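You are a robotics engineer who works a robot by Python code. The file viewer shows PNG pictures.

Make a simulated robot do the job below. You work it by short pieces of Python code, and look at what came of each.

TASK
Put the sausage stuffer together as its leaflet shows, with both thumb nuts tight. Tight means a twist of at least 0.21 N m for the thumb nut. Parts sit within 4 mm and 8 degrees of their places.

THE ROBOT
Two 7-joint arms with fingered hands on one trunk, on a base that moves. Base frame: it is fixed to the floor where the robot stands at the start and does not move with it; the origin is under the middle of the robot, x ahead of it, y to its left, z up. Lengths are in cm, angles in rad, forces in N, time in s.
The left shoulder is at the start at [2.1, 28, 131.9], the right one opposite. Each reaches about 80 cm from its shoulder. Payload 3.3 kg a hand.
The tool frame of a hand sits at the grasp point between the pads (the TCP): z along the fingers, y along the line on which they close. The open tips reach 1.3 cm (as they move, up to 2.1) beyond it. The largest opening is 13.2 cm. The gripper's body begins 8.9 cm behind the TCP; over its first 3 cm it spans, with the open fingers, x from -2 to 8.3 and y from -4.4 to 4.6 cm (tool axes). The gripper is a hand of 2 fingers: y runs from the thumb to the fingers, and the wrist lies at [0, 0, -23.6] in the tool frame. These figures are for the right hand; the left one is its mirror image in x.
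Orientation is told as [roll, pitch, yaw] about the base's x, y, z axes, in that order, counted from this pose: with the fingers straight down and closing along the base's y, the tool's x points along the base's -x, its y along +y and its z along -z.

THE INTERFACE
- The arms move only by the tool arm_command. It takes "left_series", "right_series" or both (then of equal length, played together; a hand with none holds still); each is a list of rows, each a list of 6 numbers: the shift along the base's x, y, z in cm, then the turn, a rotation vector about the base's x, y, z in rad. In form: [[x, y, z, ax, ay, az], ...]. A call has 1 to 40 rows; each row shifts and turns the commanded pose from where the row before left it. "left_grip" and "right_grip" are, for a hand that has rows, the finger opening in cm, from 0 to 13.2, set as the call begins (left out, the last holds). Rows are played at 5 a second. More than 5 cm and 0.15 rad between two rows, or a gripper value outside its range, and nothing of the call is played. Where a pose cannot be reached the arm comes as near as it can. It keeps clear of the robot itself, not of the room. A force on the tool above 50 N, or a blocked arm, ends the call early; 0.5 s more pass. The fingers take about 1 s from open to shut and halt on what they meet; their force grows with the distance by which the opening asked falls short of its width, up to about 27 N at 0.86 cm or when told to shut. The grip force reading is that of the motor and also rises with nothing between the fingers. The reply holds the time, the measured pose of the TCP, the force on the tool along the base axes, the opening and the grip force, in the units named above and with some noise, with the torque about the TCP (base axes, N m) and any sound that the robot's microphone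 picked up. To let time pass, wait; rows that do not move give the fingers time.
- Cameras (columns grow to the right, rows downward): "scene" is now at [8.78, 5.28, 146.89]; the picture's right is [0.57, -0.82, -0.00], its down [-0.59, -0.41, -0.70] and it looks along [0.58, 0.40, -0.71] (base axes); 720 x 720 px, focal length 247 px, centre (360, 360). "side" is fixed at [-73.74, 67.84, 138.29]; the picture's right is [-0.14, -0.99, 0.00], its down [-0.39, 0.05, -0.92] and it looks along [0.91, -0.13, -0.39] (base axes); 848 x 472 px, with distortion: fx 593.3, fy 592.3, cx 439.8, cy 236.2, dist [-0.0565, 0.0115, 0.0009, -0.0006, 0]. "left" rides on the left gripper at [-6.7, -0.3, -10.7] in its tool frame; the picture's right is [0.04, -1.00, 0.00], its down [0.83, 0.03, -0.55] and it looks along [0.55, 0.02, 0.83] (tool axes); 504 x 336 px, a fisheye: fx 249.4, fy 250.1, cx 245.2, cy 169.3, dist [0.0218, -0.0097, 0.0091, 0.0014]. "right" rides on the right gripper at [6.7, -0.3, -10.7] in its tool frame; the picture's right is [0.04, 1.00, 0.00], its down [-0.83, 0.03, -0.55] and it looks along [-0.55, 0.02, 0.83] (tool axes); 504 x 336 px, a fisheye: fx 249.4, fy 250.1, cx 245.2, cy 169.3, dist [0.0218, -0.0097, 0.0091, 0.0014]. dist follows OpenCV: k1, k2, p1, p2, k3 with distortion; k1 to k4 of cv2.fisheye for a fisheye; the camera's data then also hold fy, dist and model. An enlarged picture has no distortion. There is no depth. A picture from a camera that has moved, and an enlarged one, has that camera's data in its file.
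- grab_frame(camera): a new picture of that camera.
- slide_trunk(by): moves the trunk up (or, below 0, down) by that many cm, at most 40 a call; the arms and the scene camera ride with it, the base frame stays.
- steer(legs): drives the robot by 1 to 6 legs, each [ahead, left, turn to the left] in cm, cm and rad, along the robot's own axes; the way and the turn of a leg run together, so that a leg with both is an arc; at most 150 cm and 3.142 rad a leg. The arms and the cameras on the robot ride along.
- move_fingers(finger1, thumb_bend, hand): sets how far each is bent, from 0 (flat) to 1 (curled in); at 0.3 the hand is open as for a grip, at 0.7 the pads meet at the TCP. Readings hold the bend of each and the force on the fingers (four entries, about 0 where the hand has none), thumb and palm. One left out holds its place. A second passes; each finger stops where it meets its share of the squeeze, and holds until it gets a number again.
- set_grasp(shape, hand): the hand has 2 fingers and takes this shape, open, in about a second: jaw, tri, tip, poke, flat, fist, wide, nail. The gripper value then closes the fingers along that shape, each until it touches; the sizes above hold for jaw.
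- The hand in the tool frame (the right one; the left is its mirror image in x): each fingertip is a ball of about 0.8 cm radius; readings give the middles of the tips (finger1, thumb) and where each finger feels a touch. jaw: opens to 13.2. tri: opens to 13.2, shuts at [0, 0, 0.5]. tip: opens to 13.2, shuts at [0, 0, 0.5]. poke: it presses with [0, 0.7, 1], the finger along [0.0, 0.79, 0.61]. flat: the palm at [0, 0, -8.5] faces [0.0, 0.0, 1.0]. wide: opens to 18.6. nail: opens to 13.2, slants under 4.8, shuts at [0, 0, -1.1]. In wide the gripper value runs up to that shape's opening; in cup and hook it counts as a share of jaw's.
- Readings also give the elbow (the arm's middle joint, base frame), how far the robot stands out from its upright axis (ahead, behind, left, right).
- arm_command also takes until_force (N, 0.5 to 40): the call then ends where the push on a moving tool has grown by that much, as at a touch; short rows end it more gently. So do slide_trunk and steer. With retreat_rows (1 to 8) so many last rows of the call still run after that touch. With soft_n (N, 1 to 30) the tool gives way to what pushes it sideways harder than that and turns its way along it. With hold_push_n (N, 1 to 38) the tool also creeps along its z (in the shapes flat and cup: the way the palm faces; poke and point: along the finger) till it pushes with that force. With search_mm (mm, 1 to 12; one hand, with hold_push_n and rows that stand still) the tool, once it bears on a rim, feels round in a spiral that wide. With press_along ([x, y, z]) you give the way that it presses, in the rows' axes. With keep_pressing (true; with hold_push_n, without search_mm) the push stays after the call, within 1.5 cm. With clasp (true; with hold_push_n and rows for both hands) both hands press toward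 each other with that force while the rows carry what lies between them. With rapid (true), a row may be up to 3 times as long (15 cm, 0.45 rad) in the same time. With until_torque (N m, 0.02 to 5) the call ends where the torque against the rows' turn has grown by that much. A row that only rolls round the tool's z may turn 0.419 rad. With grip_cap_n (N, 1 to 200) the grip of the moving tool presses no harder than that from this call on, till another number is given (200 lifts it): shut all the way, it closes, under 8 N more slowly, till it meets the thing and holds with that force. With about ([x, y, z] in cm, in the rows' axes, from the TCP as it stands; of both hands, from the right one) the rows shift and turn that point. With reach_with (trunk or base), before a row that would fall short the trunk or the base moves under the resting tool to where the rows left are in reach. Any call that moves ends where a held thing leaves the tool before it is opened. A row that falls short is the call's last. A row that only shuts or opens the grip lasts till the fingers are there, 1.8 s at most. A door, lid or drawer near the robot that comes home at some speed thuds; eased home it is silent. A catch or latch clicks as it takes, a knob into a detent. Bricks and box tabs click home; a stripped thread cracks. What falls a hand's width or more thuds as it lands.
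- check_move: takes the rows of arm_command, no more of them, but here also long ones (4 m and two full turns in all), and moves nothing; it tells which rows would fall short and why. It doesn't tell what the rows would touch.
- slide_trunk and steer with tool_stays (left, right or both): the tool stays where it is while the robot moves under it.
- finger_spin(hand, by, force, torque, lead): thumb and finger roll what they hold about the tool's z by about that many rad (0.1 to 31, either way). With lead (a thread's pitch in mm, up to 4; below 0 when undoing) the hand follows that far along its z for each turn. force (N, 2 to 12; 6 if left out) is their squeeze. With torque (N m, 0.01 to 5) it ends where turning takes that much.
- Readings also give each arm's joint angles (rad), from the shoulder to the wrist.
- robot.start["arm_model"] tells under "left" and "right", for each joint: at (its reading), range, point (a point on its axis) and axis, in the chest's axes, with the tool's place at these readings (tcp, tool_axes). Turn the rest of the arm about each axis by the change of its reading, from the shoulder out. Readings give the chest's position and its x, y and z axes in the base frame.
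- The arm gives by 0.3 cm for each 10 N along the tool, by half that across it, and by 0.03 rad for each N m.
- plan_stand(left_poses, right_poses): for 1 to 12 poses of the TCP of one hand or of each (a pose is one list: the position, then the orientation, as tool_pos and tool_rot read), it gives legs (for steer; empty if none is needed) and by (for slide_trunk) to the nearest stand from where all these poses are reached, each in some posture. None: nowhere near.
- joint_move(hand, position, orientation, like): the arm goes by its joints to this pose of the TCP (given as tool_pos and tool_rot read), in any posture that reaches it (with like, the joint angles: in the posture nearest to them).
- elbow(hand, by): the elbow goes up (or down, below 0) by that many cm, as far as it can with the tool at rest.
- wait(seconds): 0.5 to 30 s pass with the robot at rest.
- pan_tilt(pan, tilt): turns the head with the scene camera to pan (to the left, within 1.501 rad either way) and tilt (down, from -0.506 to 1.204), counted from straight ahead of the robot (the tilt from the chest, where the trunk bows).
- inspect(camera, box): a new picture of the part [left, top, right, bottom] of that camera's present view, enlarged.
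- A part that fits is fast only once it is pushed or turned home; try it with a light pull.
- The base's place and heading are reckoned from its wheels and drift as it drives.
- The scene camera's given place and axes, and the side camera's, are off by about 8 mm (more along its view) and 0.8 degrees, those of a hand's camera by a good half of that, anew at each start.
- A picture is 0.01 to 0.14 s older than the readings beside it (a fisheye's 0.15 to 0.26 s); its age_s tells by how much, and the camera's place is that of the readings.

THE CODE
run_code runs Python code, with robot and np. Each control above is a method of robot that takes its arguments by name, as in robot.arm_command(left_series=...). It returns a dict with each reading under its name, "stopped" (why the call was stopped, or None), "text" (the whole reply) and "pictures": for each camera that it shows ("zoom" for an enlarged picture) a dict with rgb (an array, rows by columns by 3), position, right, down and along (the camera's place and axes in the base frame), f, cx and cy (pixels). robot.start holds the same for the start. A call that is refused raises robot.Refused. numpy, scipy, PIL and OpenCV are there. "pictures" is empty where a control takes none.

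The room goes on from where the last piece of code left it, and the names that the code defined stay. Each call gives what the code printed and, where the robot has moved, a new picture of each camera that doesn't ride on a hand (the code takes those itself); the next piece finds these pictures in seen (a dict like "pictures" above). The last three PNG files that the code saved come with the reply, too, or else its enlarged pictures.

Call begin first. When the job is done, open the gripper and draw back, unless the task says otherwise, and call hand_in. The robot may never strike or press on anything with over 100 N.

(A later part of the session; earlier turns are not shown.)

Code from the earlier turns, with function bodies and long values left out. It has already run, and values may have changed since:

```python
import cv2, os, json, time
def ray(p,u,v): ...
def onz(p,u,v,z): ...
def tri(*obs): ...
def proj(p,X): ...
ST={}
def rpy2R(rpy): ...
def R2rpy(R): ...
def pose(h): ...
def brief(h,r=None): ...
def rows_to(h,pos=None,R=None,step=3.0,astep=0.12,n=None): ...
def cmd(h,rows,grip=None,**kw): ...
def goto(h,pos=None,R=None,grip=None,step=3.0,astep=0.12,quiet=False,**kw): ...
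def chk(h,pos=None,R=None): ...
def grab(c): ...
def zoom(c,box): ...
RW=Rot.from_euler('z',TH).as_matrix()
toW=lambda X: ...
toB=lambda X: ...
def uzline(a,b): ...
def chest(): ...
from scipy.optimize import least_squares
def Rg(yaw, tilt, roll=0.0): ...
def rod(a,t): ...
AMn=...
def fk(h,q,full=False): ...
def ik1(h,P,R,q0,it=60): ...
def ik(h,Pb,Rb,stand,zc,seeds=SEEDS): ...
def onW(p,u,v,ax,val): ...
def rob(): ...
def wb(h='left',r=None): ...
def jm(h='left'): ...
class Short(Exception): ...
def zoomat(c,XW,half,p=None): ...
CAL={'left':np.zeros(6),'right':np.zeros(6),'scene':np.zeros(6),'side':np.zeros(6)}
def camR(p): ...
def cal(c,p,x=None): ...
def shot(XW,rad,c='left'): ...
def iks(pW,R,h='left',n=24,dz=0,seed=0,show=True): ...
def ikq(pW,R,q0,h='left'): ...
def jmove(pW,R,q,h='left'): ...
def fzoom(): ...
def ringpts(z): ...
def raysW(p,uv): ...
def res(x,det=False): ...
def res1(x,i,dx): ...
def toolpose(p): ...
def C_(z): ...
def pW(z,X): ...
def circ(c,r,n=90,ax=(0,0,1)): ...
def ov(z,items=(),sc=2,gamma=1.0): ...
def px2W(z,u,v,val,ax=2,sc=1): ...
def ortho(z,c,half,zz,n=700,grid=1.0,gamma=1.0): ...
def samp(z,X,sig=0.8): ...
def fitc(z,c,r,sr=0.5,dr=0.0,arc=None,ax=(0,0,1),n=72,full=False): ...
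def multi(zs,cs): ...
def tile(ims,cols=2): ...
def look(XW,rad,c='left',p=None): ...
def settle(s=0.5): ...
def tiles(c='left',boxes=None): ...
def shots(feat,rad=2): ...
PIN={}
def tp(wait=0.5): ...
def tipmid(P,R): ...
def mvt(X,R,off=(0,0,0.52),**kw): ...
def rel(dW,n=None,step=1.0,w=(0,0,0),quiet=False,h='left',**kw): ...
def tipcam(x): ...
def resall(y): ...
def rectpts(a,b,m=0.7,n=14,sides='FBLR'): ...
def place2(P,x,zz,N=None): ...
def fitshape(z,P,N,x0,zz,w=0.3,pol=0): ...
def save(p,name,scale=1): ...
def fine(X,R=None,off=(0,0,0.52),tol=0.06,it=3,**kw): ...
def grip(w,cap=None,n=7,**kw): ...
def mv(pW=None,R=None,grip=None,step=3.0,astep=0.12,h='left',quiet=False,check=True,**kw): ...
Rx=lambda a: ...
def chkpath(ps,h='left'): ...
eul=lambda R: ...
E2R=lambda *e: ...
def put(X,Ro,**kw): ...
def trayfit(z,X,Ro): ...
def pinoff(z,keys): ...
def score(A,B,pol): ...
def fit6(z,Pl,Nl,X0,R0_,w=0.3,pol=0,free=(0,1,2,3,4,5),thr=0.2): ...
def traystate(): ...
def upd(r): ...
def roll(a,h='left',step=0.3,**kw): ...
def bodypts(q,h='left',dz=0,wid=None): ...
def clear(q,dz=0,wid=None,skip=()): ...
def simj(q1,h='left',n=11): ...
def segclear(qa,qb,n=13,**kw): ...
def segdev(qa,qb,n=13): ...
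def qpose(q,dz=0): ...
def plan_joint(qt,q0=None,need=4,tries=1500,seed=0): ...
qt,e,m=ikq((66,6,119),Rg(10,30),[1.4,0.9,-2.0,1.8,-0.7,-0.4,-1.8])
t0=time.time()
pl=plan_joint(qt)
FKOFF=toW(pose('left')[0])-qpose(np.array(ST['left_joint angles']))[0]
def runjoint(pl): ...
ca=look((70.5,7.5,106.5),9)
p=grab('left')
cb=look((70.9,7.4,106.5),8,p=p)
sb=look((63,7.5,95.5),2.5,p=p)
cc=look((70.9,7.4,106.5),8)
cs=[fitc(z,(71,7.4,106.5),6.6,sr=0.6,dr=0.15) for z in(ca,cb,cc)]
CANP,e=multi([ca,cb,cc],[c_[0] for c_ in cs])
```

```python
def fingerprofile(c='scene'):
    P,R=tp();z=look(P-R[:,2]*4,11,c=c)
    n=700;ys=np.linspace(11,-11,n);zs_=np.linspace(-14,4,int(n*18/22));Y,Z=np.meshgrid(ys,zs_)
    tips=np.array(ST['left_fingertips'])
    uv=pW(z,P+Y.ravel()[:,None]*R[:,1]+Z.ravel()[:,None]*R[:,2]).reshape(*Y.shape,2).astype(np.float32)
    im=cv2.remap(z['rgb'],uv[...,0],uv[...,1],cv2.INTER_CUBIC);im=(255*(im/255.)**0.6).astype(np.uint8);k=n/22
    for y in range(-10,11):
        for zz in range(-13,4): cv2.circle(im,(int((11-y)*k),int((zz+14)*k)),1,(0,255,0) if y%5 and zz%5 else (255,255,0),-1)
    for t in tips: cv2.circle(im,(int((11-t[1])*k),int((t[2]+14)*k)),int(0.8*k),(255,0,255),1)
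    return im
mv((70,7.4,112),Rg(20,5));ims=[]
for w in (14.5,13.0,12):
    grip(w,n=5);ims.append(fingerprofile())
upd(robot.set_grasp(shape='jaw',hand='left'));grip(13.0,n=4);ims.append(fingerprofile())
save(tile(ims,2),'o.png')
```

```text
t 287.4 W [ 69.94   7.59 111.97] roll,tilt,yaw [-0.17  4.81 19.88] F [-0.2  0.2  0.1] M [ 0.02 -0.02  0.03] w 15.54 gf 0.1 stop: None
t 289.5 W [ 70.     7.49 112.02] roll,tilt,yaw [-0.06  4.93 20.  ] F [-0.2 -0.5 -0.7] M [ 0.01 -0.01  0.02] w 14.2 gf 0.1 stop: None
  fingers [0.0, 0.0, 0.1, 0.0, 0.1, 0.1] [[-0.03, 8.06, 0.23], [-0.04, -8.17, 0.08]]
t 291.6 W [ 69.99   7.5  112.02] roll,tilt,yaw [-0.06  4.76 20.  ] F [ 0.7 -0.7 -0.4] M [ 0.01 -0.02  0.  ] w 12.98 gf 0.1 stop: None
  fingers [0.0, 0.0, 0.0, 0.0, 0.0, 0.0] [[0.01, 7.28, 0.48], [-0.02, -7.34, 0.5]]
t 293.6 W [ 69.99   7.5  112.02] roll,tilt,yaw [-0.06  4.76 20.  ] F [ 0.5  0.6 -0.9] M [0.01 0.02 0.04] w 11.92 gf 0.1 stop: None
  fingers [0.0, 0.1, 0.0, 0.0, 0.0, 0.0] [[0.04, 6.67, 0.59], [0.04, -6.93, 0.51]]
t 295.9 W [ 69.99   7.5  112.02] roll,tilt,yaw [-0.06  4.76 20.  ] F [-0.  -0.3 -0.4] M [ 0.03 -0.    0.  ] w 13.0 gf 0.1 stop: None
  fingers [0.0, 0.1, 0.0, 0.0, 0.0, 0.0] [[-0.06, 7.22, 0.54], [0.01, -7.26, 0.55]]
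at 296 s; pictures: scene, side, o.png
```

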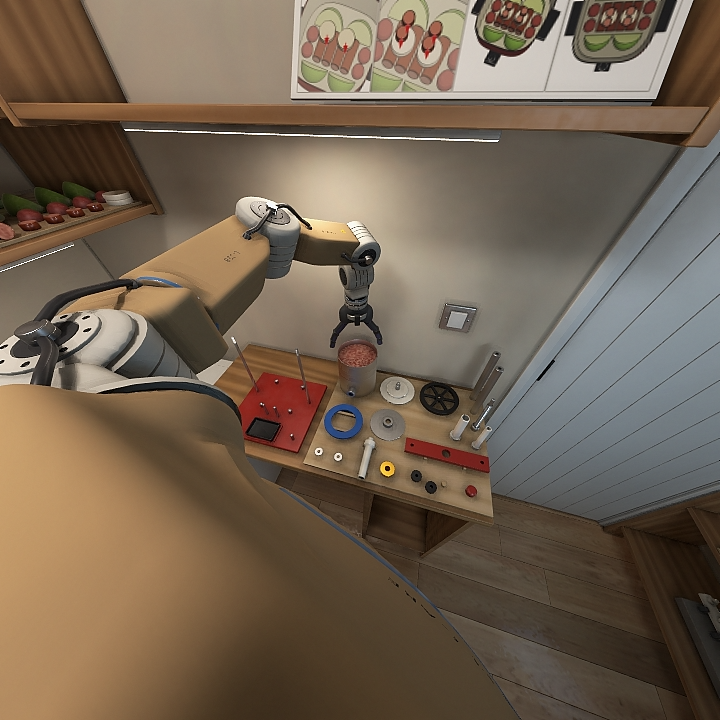

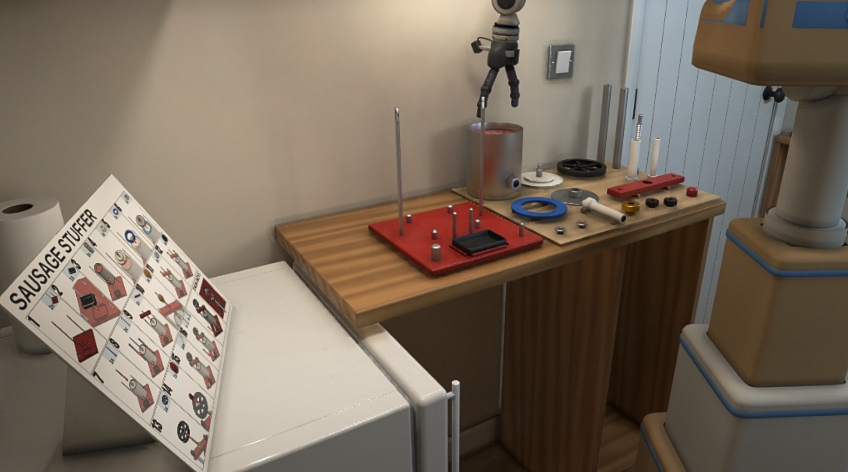

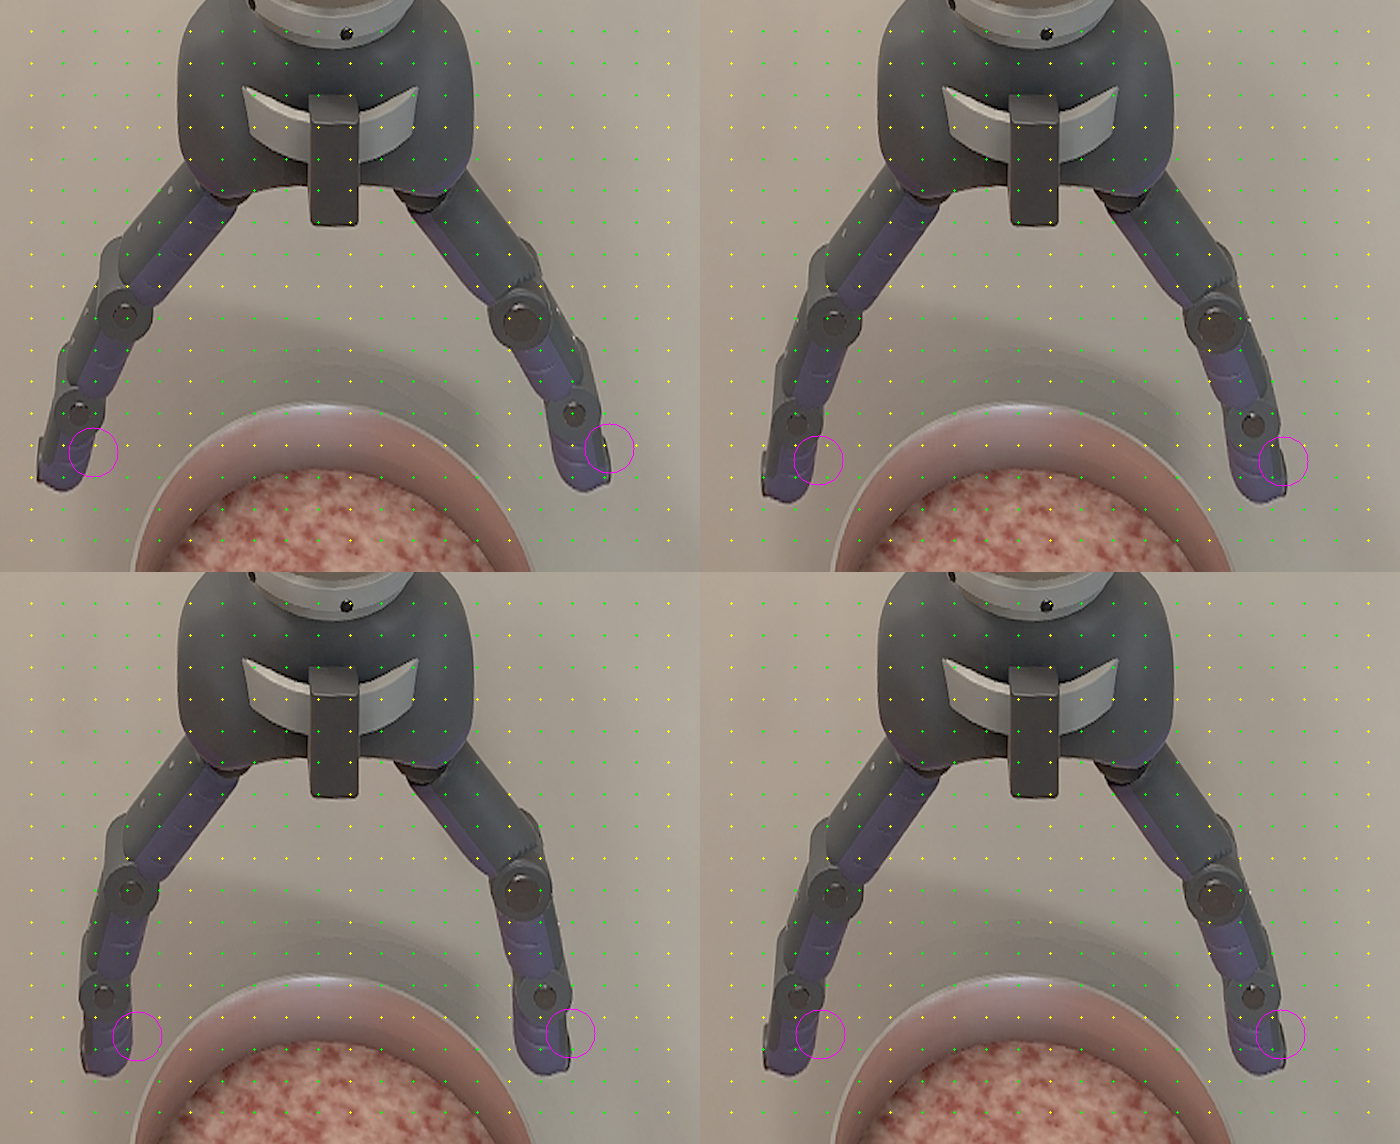

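```python
upd(robot.set_grasp(shape='wide',hand='left'));grip(15,n=4)
Rc=Rg(38,25)
mvt((71.07,7.39,109),Rc);P,R=fine((71.07,7.39,108),Rc);jm()
z=look(CANP,8);c_,r_,n_=fitc(z,CANP,6.39,sr=0.3,dr=0.05);print(c_,r_,n_,P+R@[0,0,0.52])
r=rel(np.r_[c_[:2],105.0]-(P+R@[0,0,0.52]),step=0.4,until_force=2)
P,R=tp();z=look(CANP,8);c_,r_,n_=fitc(z,CANP,6.39,sr=0.3,dr=0.05);print(c_,r_,n_,P+R@[0,0,0.52])
F0=np.array(settle(1)['left_ft_force'])
grip(11,200,n=8);print(ST.get('left_touch'))
save(grab('left'),'l.png',2)
```

```text
t 299.4 W [ 69.99   7.5  112.02] roll,tilt,yaw [-0.06  4.76 20.  ] F [ 0.1  1.4 -0.4] M [-0.02 -0.01  0.  ] w 14.7 gf 0.0 stop: None
  fingers [0.0, 0.0, 0.1, 0.0, 0.0, 0.0] [[0.0, 8.28, -0.05], [-0.01, -8.26, -0.03]]
t 301.2 W [ 70.81   7.34 109.25] roll,tilt,yaw [ 0.06 24.92 38.16] F [ 0.7  0.3 -0.3] M [-0.    0.02  0.02] w 14.7 gf 0.0 stop: None
q [ 1.52  0.64 -2.03  1.16 -1.19 -0.28 -1.36] margin [1.44 1.04 0.53 1.13 0.27 1.73 1.64] elbow [ 50.59  14.52 145.28] chest z 147.89
[ 71.06   7.54 106.73] 6.362 69 [ 71.07   7.58 107.93]
t 307.0 W [ 71.02   7.44 105.62] roll,tilt,yaw [ 0.17 24.98 37.82] F [ 0.3 -0.1 -0.3] M [0.01 0.03 0.03] w 14.7 gf 0.1 stop: None
[ 71.17   7.34 106.73] 6.347 68 [ 71.29   7.41 105.09]
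t 310.9 W [ 71.07   7.44 105.79] roll,tilt,yaw [-0.29 24.92 37.87] F [-0.9  2.5  3.4] M [-0.18 -0.11 -0.04] w 12.52 gf 26.8 stop: None
  fingers [31.5, 0.1, 0.0, 0.0, 31.0, 0.0] [[-0.02, 7.09, 0.49], [0.05, -7.23, 0.52]]
[[0.01, 6.69, -0.02], [0.0, -6.64, -1.1]]
at 311 s; pictures: scene, side, l.png
```

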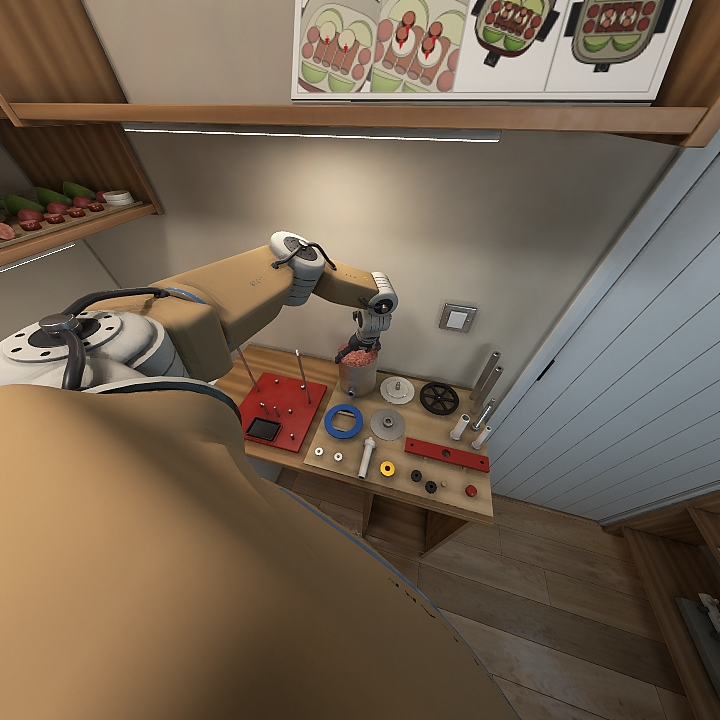

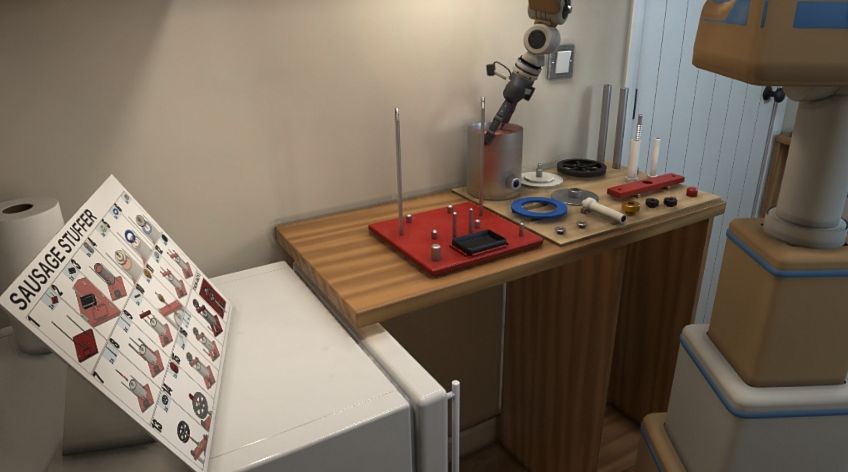

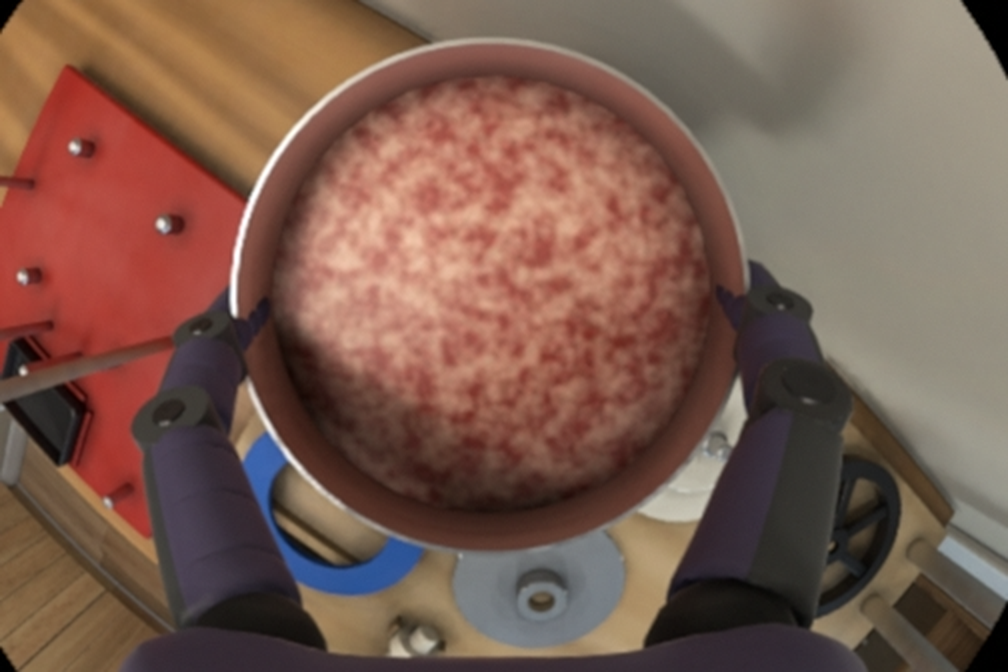

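```python
CP=circ([0,0,0],6.37,80);CN=CP/6.37
def canfit(X0,R0_=np.eye(3),wait=0.5,rad=8.5):
    P,R=tp(wait);z=look(X0,rad);X,Ro,n=fit6(z,CP,CN,X0,R0_,w=0.3,pol=1,free=(0,1,2,3,4));return P,R,z,X,Ro,n
P,R,z,X,Ro,n=canfit(np.r_[c_[:2],106.73]);print(X,eul(Ro),n,R.T@(X-P));hX=R.T@(X-P);hR=R.T@Ro
rel((0,0,0.8),step=0.15)
for i in range(3):
    P,R=tp(0.5);P,R,z,X,Ro,n=canfit(P+R@hX,R@hR,wait=2.5);print(ST['t'],X,eul(Ro),n,R.T@(X-P),toW(ST['left_ft_force']),toW(ST['left_moment']),ST['left_touch'])
save(tile([ov(z,[X+CP@Ro.T],1),look((68,7.4,95),5,c='side')['rgb']]),'o.png')
```

```text
[ 71.14   7.37 106.7 ] [0.07 0.18 0.  ] 72 [-0.53  0.   -0.87]
t 312.7 W [ 70.97   7.33 105.9 ] roll,tilt,yaw [-0.06 24.87 37.99] F [ -1.5  -1.1 -13.3] M [-0.15 -0.13 -0.03] w 12.51 gf 27.2 stop: None
315.7 [ 71.11   7.49 106.68] [-0.26  0.16 -0.04] 72 [-0.49 -0.04 -0.79] [ -2.6   -2.12 -12.4 ] [-0.17 -0.15  0.03] [[-0.04, 6.57, 0.13], [-0.02, -6.66, -0.98]]
318.7 [ 71.13   7.49 106.68] [-0.28  0.27 -0.01] 73 [-0.48 -0.08 -0.78] [ -3.1   -0.79 -11.7 ] [-0.21 -0.16  0.  ] [[0.01, 6.52, 0.09], [0.04, -6.78, -0.97]]
321.7 [ 71.15   7.41 106.79] [-0.65  0.55  0.03] 73 [-0.5  -0.07 -0.77] [ -2.08  -0.71 -11.  ] [-0.2  -0.17 -0.03] [[0.0, 6.57, 0.11], [0.01, -6.64, -0.95]]
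at 322 s; pictures: scene, side, o.png
```

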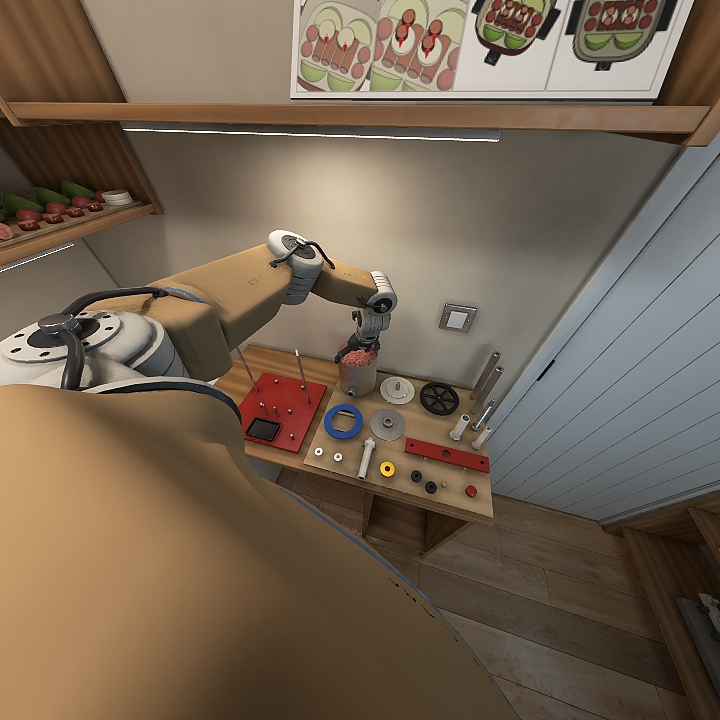

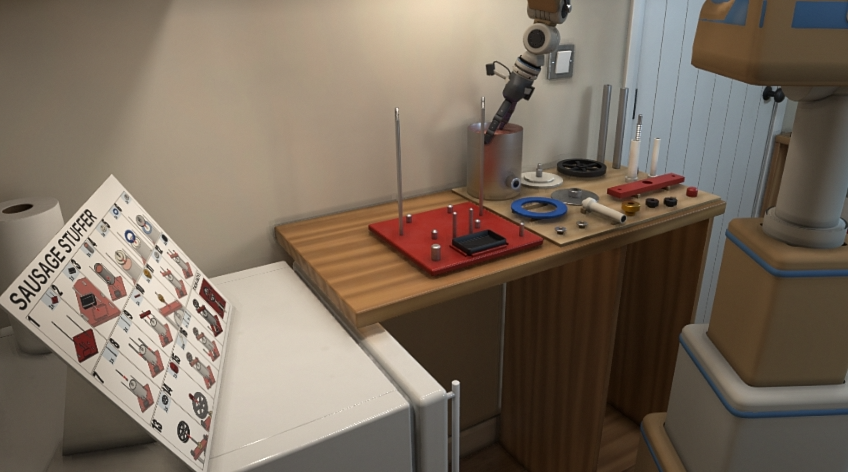

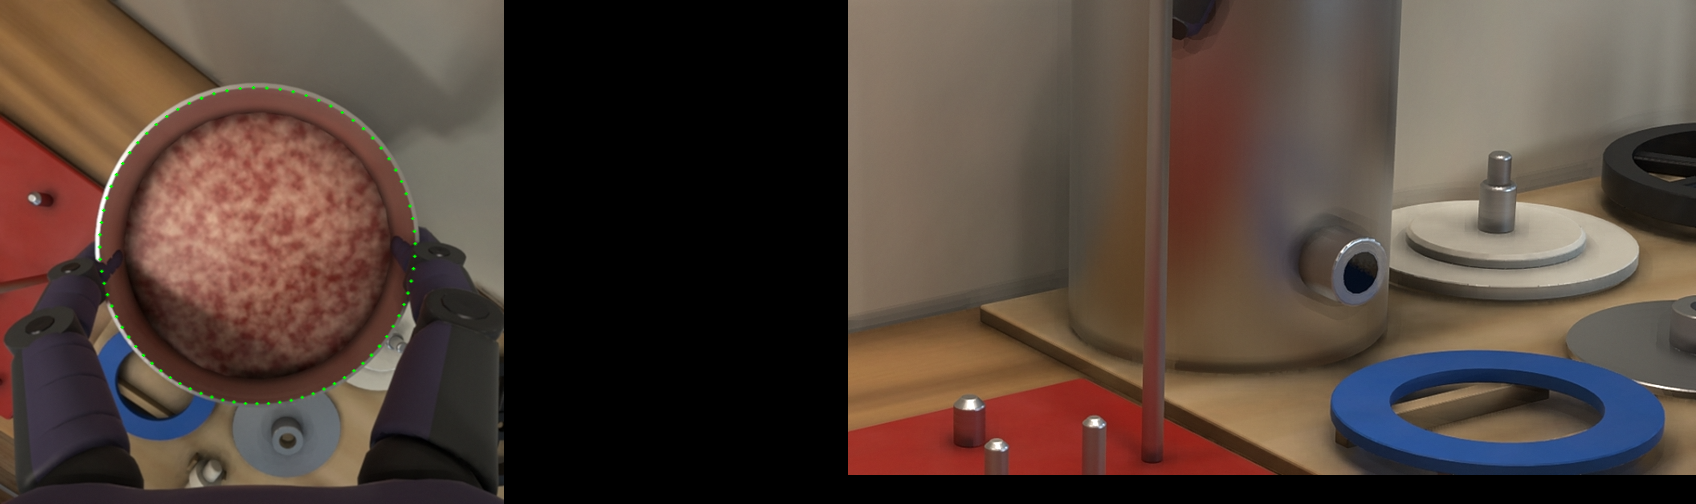

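```python
rel((0,0,0.8),step=0.15)
for i in range(4):
    P,R=tp(0.5);P,R,z,X,Ro,n=canfit(P+R@hX,R@hR,wait=3.5);print(ST['t'],X,eul(Ro),n,R.T@(X-P),toW(ST['left_ft_force']),toW(ST['left_moment']),ST['left_touch'])
save(tile([ov(z,[X+CP@Ro.T],1),look((68,7.4,95),5,c='side')['rgb']]),'o.png')
```

```text
t 323.2 W [ 71.09   7.5  106.39] roll,tilt,yaw [ 0.17 24.81 37.82] F [ -0.1  -0.8 -22.8] M [ 0.01 -0.02 -0.01] w 12.49 gf 26.5 stop: None
327.2 [ 71.33   7.57 107.18] [-0.36  0.87  0.06] 71 [-0.44 -0.08 -0.67] [ -0.19   0.31 -23.1 ] [0.03 0.03 0.01] [[-0.04, 6.63, 0.06], [0.01, -6.72, -0.93]]
331.2 [ 71.34   7.58 107.17] [-0.51  1.1   0.06] 71 [-0.46 -0.08 -0.66] [ -0.87   0.5  -23.5 ] [ 0.01 -0.02  0.01] [[0.04, 6.6, 0.07], [-0.03, -6.8, -0.89]]
335.2 [ 71.33   7.58 107.17] [-0.55  0.91  0.06] 71 [-0.45 -0.08 -0.67] [  0.47   0.56 -23.  ] [ 0.01 -0.01 -0.02] [[-0.08, 6.61, 0.08], [0.01, -6.74, -0.91]]
339.2 [ 71.34   7.58 107.17] [-0.51  1.08  0.06] 71 [-0.45 -0.08 -0.66] [ -0.9    0.19 -23.1 ] [ 0.01 -0.    0.02] [[0.02, 6.56, 0.09], [0.06, -6.64, -0.92]]
at 339 s; pictures: scene, side, o.png
```

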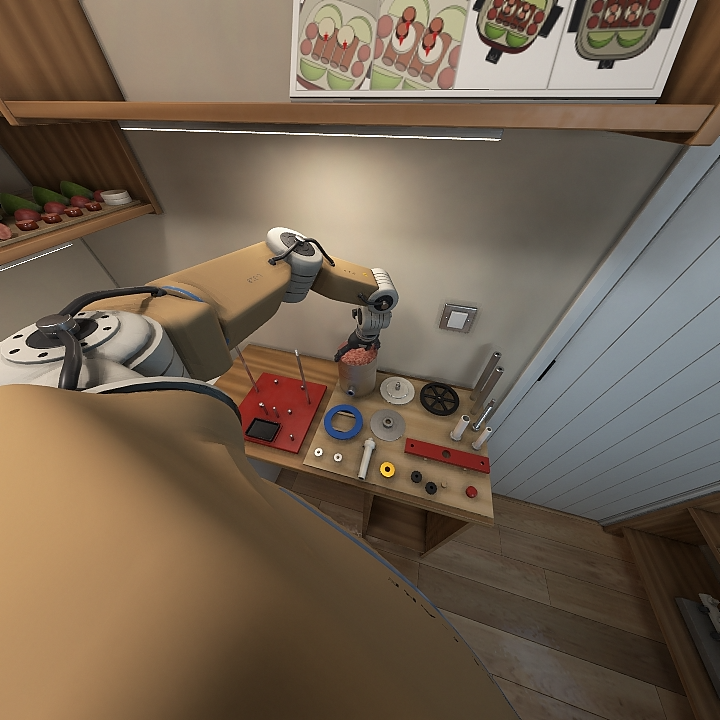

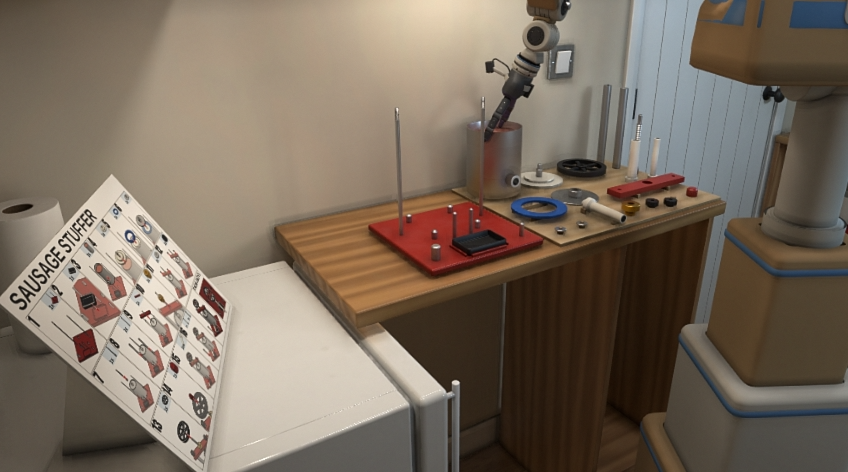

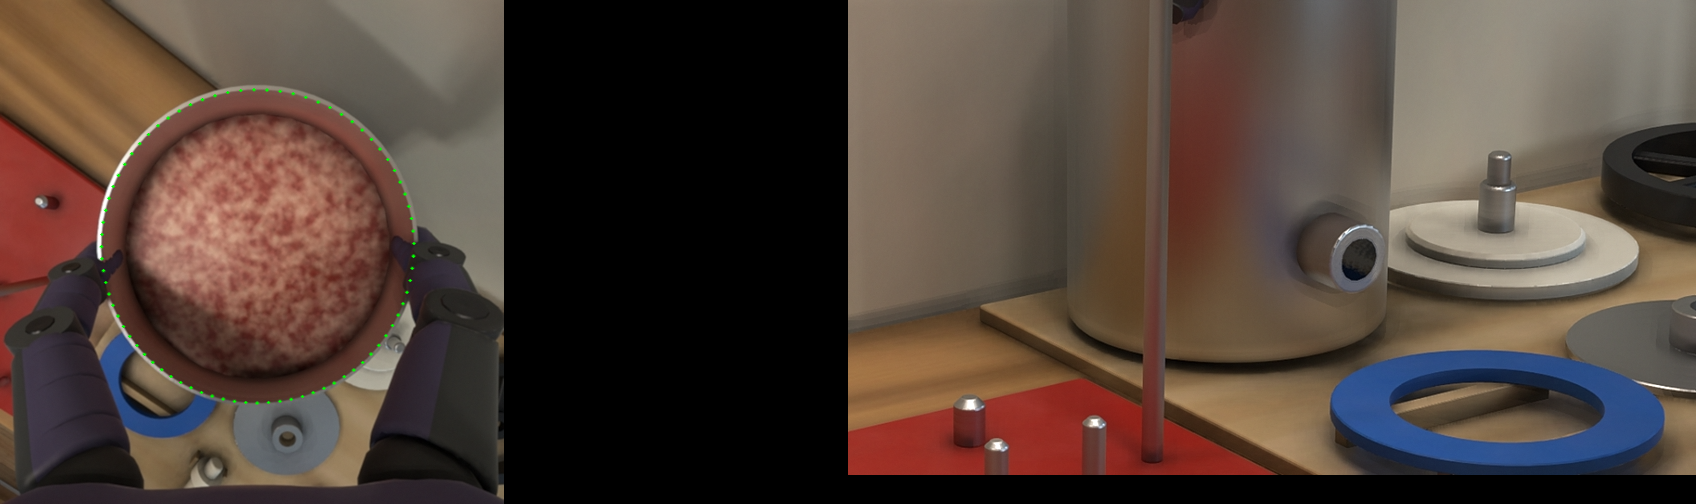

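```python
hX=R.T@(X-P);hR=R.T@Ro
def off2tcp(X,Rt): return np.array(X)-RW.T@Rt@hX
Rc2=Rg(38.5,25)
ok=chkpath([(off2tcp(X_,Rc2),Rc2) for X_ in [(71.2,7.6,108.5),(71,19,108.5),(70.8,30.8,108.5),(70.8,30.8,111),(64,30.8,111),(57.9,30.8,111),(57.9,30.8,107.5)]])
def canleg(X_,step=0.5):
    mv(off2tcp(X_,Rc2),Rc2,step=step,quiet=True)
    P,R=tp(0.5);P,R,z,X,Ro,n=canfit(P+R@hX,R@hR,wait=0);print(ST['t'],X,eul(Ro),n,R.T@(X-P),toW(ST['left_ft_force']),ST['left_touch']);jm()
    if n<45 or np.linalg.norm(R.T@(X-P)-hX)>0.2: raise Short('can moved in the hand')
    return P,R,z,X,Ro
if ok:
    canleg((71.2,7.6,108.6),0.25);canleg((71.1,13,108.6));canleg((71,19,108.6));canleg((70.9,25,108.6));canleg((70.8,30.8,108.6))
```

```text
every row is in reach
342.1 [ 71.     7.34 109.27] [-0.9   1.15  0.57] 71 [-0.45 -0.08 -0.62] [ -0.46   0.43 -23.  ] [[0.03, 6.57, 0.12], [0.03, -6.74, -0.87]]
q [ 1.52  0.64 -2.02  1.19 -1.21 -0.3  -1.33] margin [1.44 1.04 0.55 1.15 0.26 1.71 1.67] elbow [ 50.3   14.09 145.46] chest z 147.75
345.3 [ 71.26  12.98 108.52] [-0.03  0.98  0.5 ] 73 [-0.39 -0.14 -0.63] [  0.21   0.23 -23.8 ] [[0.0, 6.66, 0.1], [0.03, -6.72, -0.88]]
q [ 1.52  0.81 -2.04  1.28 -1.14 -0.33 -1.41] margin [1.44 1.21 0.53 1.23 0.33 1.68 1.59] elbow [ 49.84  19.29 145.68] chest z 147.86
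348.7 [ 71.14  19.06 108.85] [-1.49  2.61  0.56] 74 [-0.47 -0.12 -0.54] [  0.61   0.38 -23.9 ] [[-0.03, 6.54, 0.16], [0.07, -6.69, -0.84]]
q [ 1.54  0.98 -2.06  1.35 -1.08 -0.35 -1.52] margin [1.43 1.38 0.51 1.16 0.39 1.66 1.48] elbow [ 48.57  23.96 146.4 ] chest z 148.2
352.8 [ 71.05  25.06 108.29] [-0.42  1.75  0.6 ] 74 [-0.41 -0.14 -0.56] [  0.87  -0.5  -22.8 ] [[0.0, 6.57, -0.02], [0.0, -6.69, -0.87]]
q [ 1.53  1.12 -2.08  1.35 -0.98 -0.34 -1.67] margin [1.44 1.44 0.48 1.17 0.48 1.67 1.33] elbow [ 46.71  28.07 146.49] chest z 148.18
355.9 [ 70.73  30.69 108.45] [-0.93  2.4   0.61] 74 [-0.44 -0.14 -0.52] [ -0.44  -0.24 -24.4 ] [[0.04, 6.53, -0.03], [-0.04, -6.74, -0.69]]
q [ 1.54  1.25 -2.1   1.32 -0.91 -0.3  -1.83] margin [1.43 1.31 0.47 1.19 0.55 1.7  1.17] elbow [ 44.82  31.34 146.24] chest z 148.22
at 356 s; pictures: scene, side, 748_zoom.png, 755_zoom.png, 762_zoom.png
```

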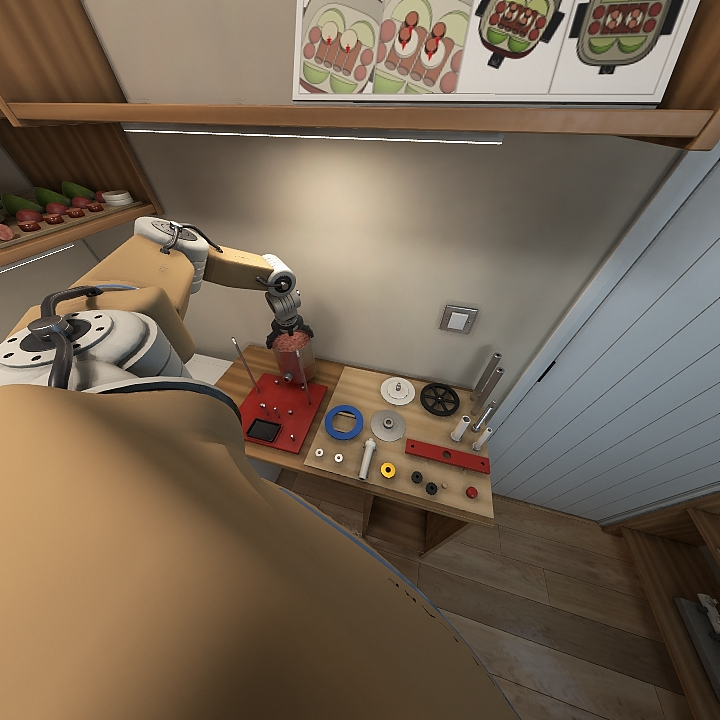

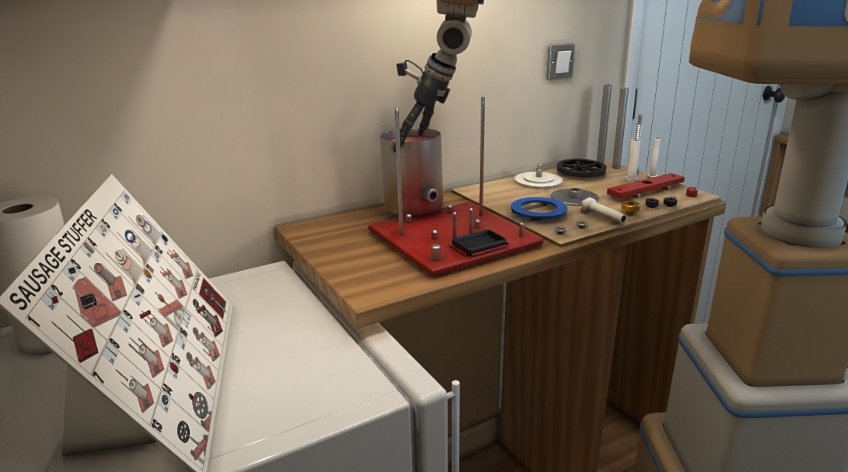

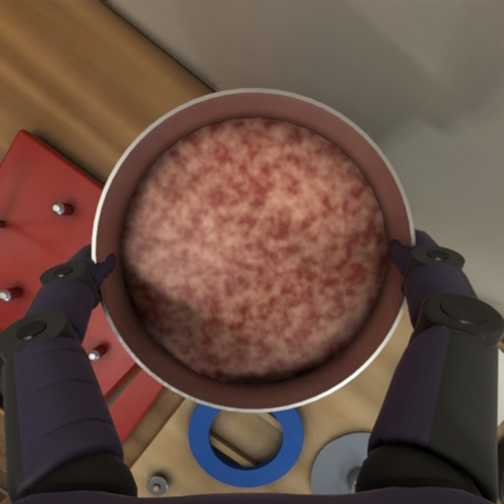

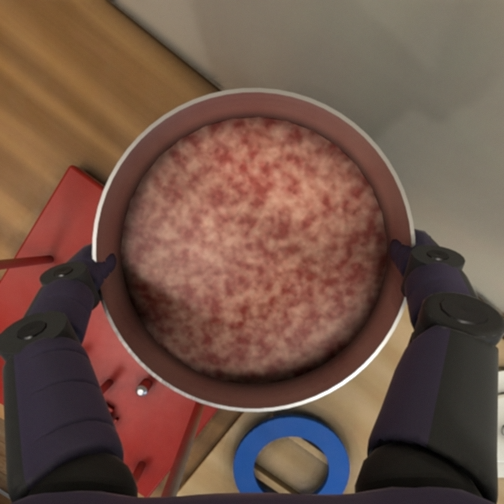

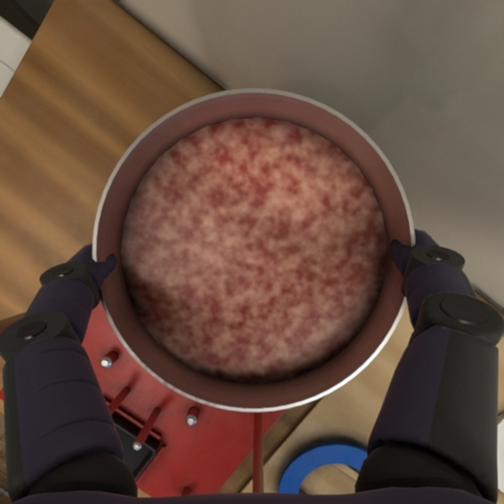

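```python
hX=np.array([-0.44,-0.14,-0.52]);hR=R.T@Ro
P,R=tp(0);hR=R.T@E2R(-0.9,2.4,0.6)
canleg((70.6,30.9,111.2),0.3);canleg((64.5,30.9,111.2));P,R,z,X,Ro=canleg((58.4,30.95,111.2))
zs=look((56,30.8,96),7,c='side');zc=look((56,30.8,96),9,c='scene')
save(tile([zs['rgb'],zc['rgb']]),'o.png')
```

```text
358.8 [ 70.75  30.94 111.17] [-1.1   1.7   0.63] 74 [-0.41 -0.11 -0.52] [  0.37   0.82 -23.5 ] [[-0.01, 6.5, 0.05], [0.01, -6.65, -0.79]]
q [ 1.62  1.3  -2.06  1.37 -1.02 -0.33 -1.85] margin [1.35 1.27 0.5  1.14 0.45 1.68 1.15] elbow [ 44.36  32.56 147.74] chest z 148.22
362.4 [ 64.32  30.6  111.19] [-1.28  1.51  0.8 ] 75 [-0.41 -0.1  -0.5 ] [  0.73   0.66 -23.4 ] [[-0.01, 6.53, -0.06], [0.08, -6.7, -0.75]]
q [ 1.64  1.47 -2.04  1.71 -1.11 -0.49 -1.7 ] margin [1.33 1.1  0.52 0.8  0.36 1.52 1.3 ] elbow [ 40.98  35.87 147.18] chest z 148.17
366.5 [ 58.43  30.81 111.16] [-0.35  1.67  0.39] 74 [-0.38 -0.16 -0.51] [ -0.32  -0.95 -24.1 ] [[-0.02, 6.6, -0.06], [-0.04, -6.79, -0.64]]
q [ 1.61  1.61 -2.02  1.98 -1.18 -0.6  -1.6 ] margin [1.35 0.95 0.54 0.53 0.29 1.41 1.4 ] elbow [ 37.37  38.65 146.8 ] chest z 148.08
at 367 s; pictures: scene, side, o.png
```

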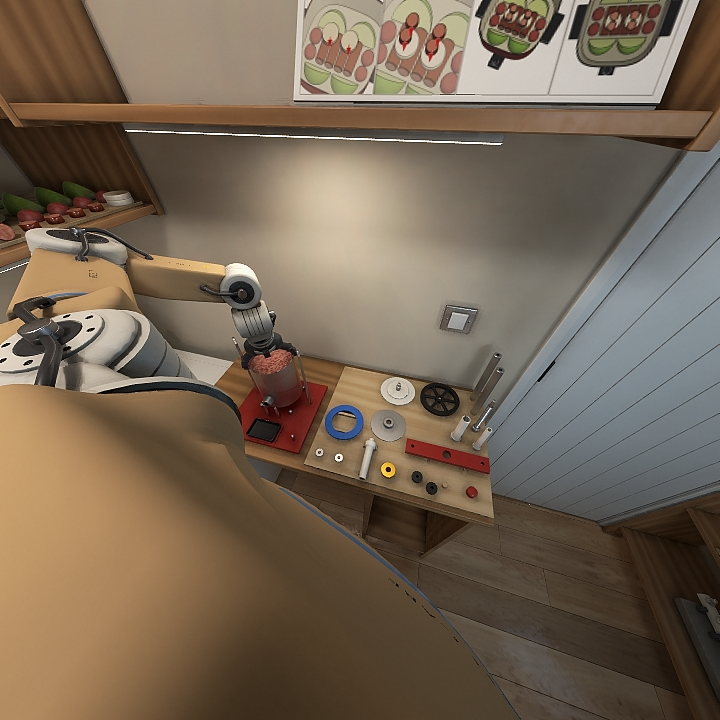

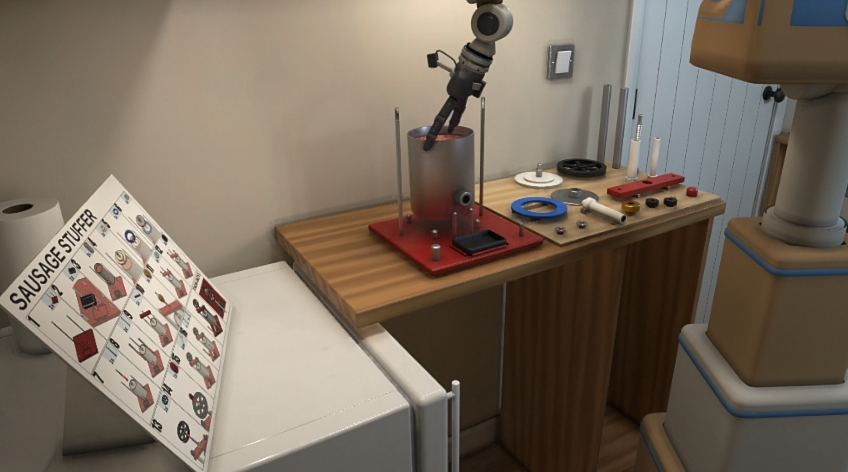

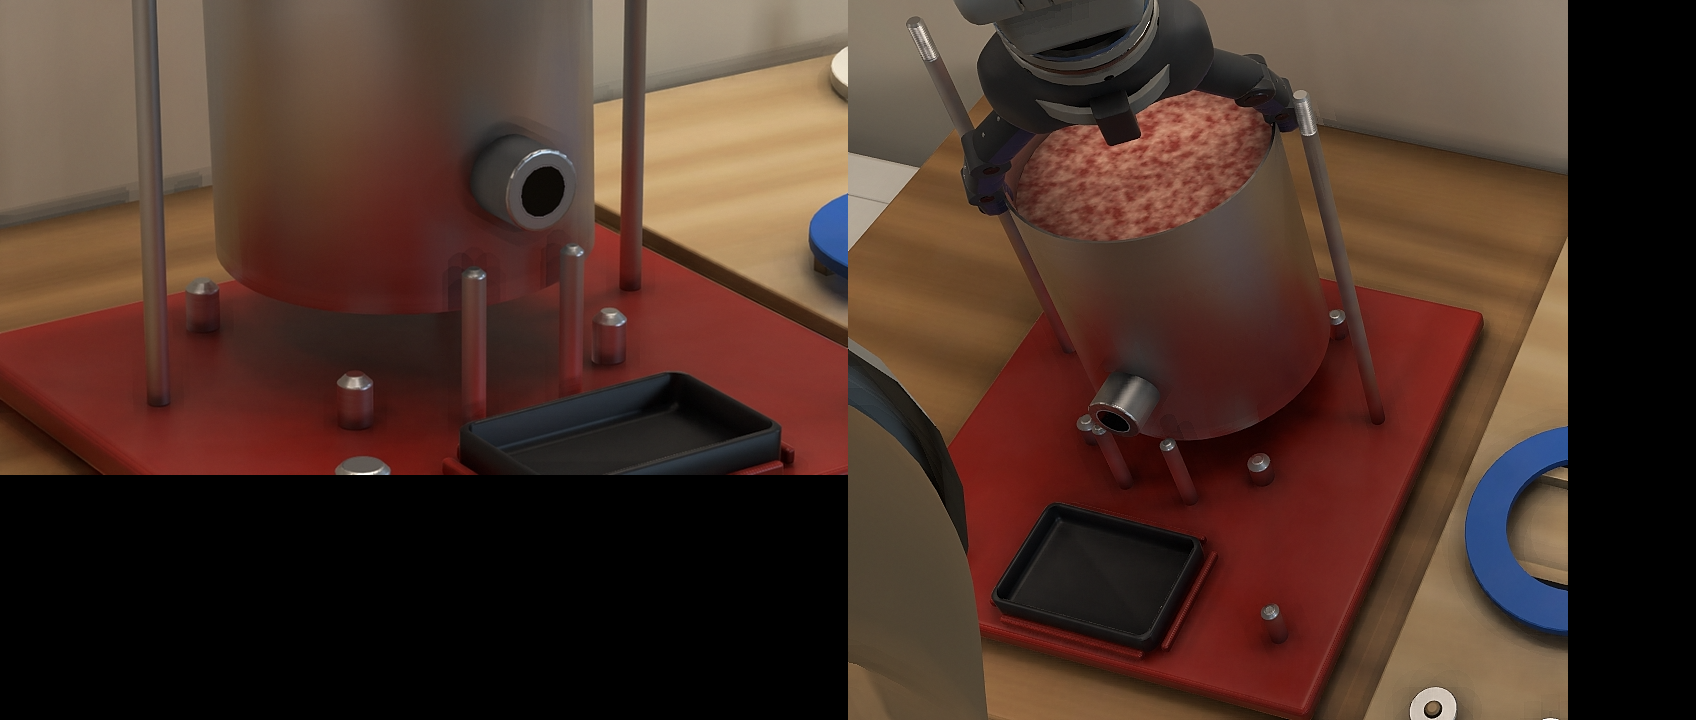

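```python
def calib(cam,obs):
    def f(x): return np.r_[np.concatenate([proj(cal(cam,z,x),toB(X))[0]-uv for z,X,uv in obs])/0.8,x[:3]/1.0,x[3:]/0.015]
    t=least_squares(f,np.zeros(6),x_scale=[1,1,1,.01,.01,.01],loss='soft_l1');CAL[cam]=t.x;print(cam,np.round(t.x,4).tolist(),'res',t.fun[:-6].round(1)*0.8)
calib('side',[(zs,PIN[k],np.array(uv)) for k,uv in dict(pFL=(355,383),pFR=(609,320),pBL=(202,290),tL=(474,276),tR=(572,252)).items()])
calib('scene',[(zc,PIN[k],np.array(uv)) for k,uv in dict(pFR=(411,463),pBR=(489,318),tR=(320,446),pFL=(238,424),gR=(422,612)).items()])
def canmodel(X,Ro,yaw=None):
    b=X-Ro[:,2]*15.9;d=Ro@np.array([-np.cos(np.radians(1.1)),np.sin(np.radians(1.1)),0])
    return [circ(b,6.55,120,Ro[:,2]),circ(X,6.55,120,Ro[:,2]),circ(b+Ro[:,2]*4.2+d*8.5,1.38,40,d)]
pins=np.vstack([circ(PIN[k],0.6 if k[0]=='p' else 0.4,20) for k in PIN if k!='gL'])
save(ov(zs,canmodel(X,Ro)+[pins]),'o.png');save(ov(zc,canmodel(X,Ro)+[pins])[500:1200,200:1200],'o2.png',1.5)
```

```text
side [-0.8937, 0.1761, -0.3303, 0.0026, 0.0047, 0.0155] res [ 0.24  2.8   0.16  0.64  0.16 -0.64 -0.08 -0.48 -0.48 -0.4 ]
scene [0.2775, 0.5749, 0.0515, 0.0073, 0.0084, 0.0064] res [-0.16  0.8  -0.88 -0.08 -0.48 -1.12  2.16 -0.32  0.4   0.64]
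at 367 s; pictures: o.png, o2.png
```

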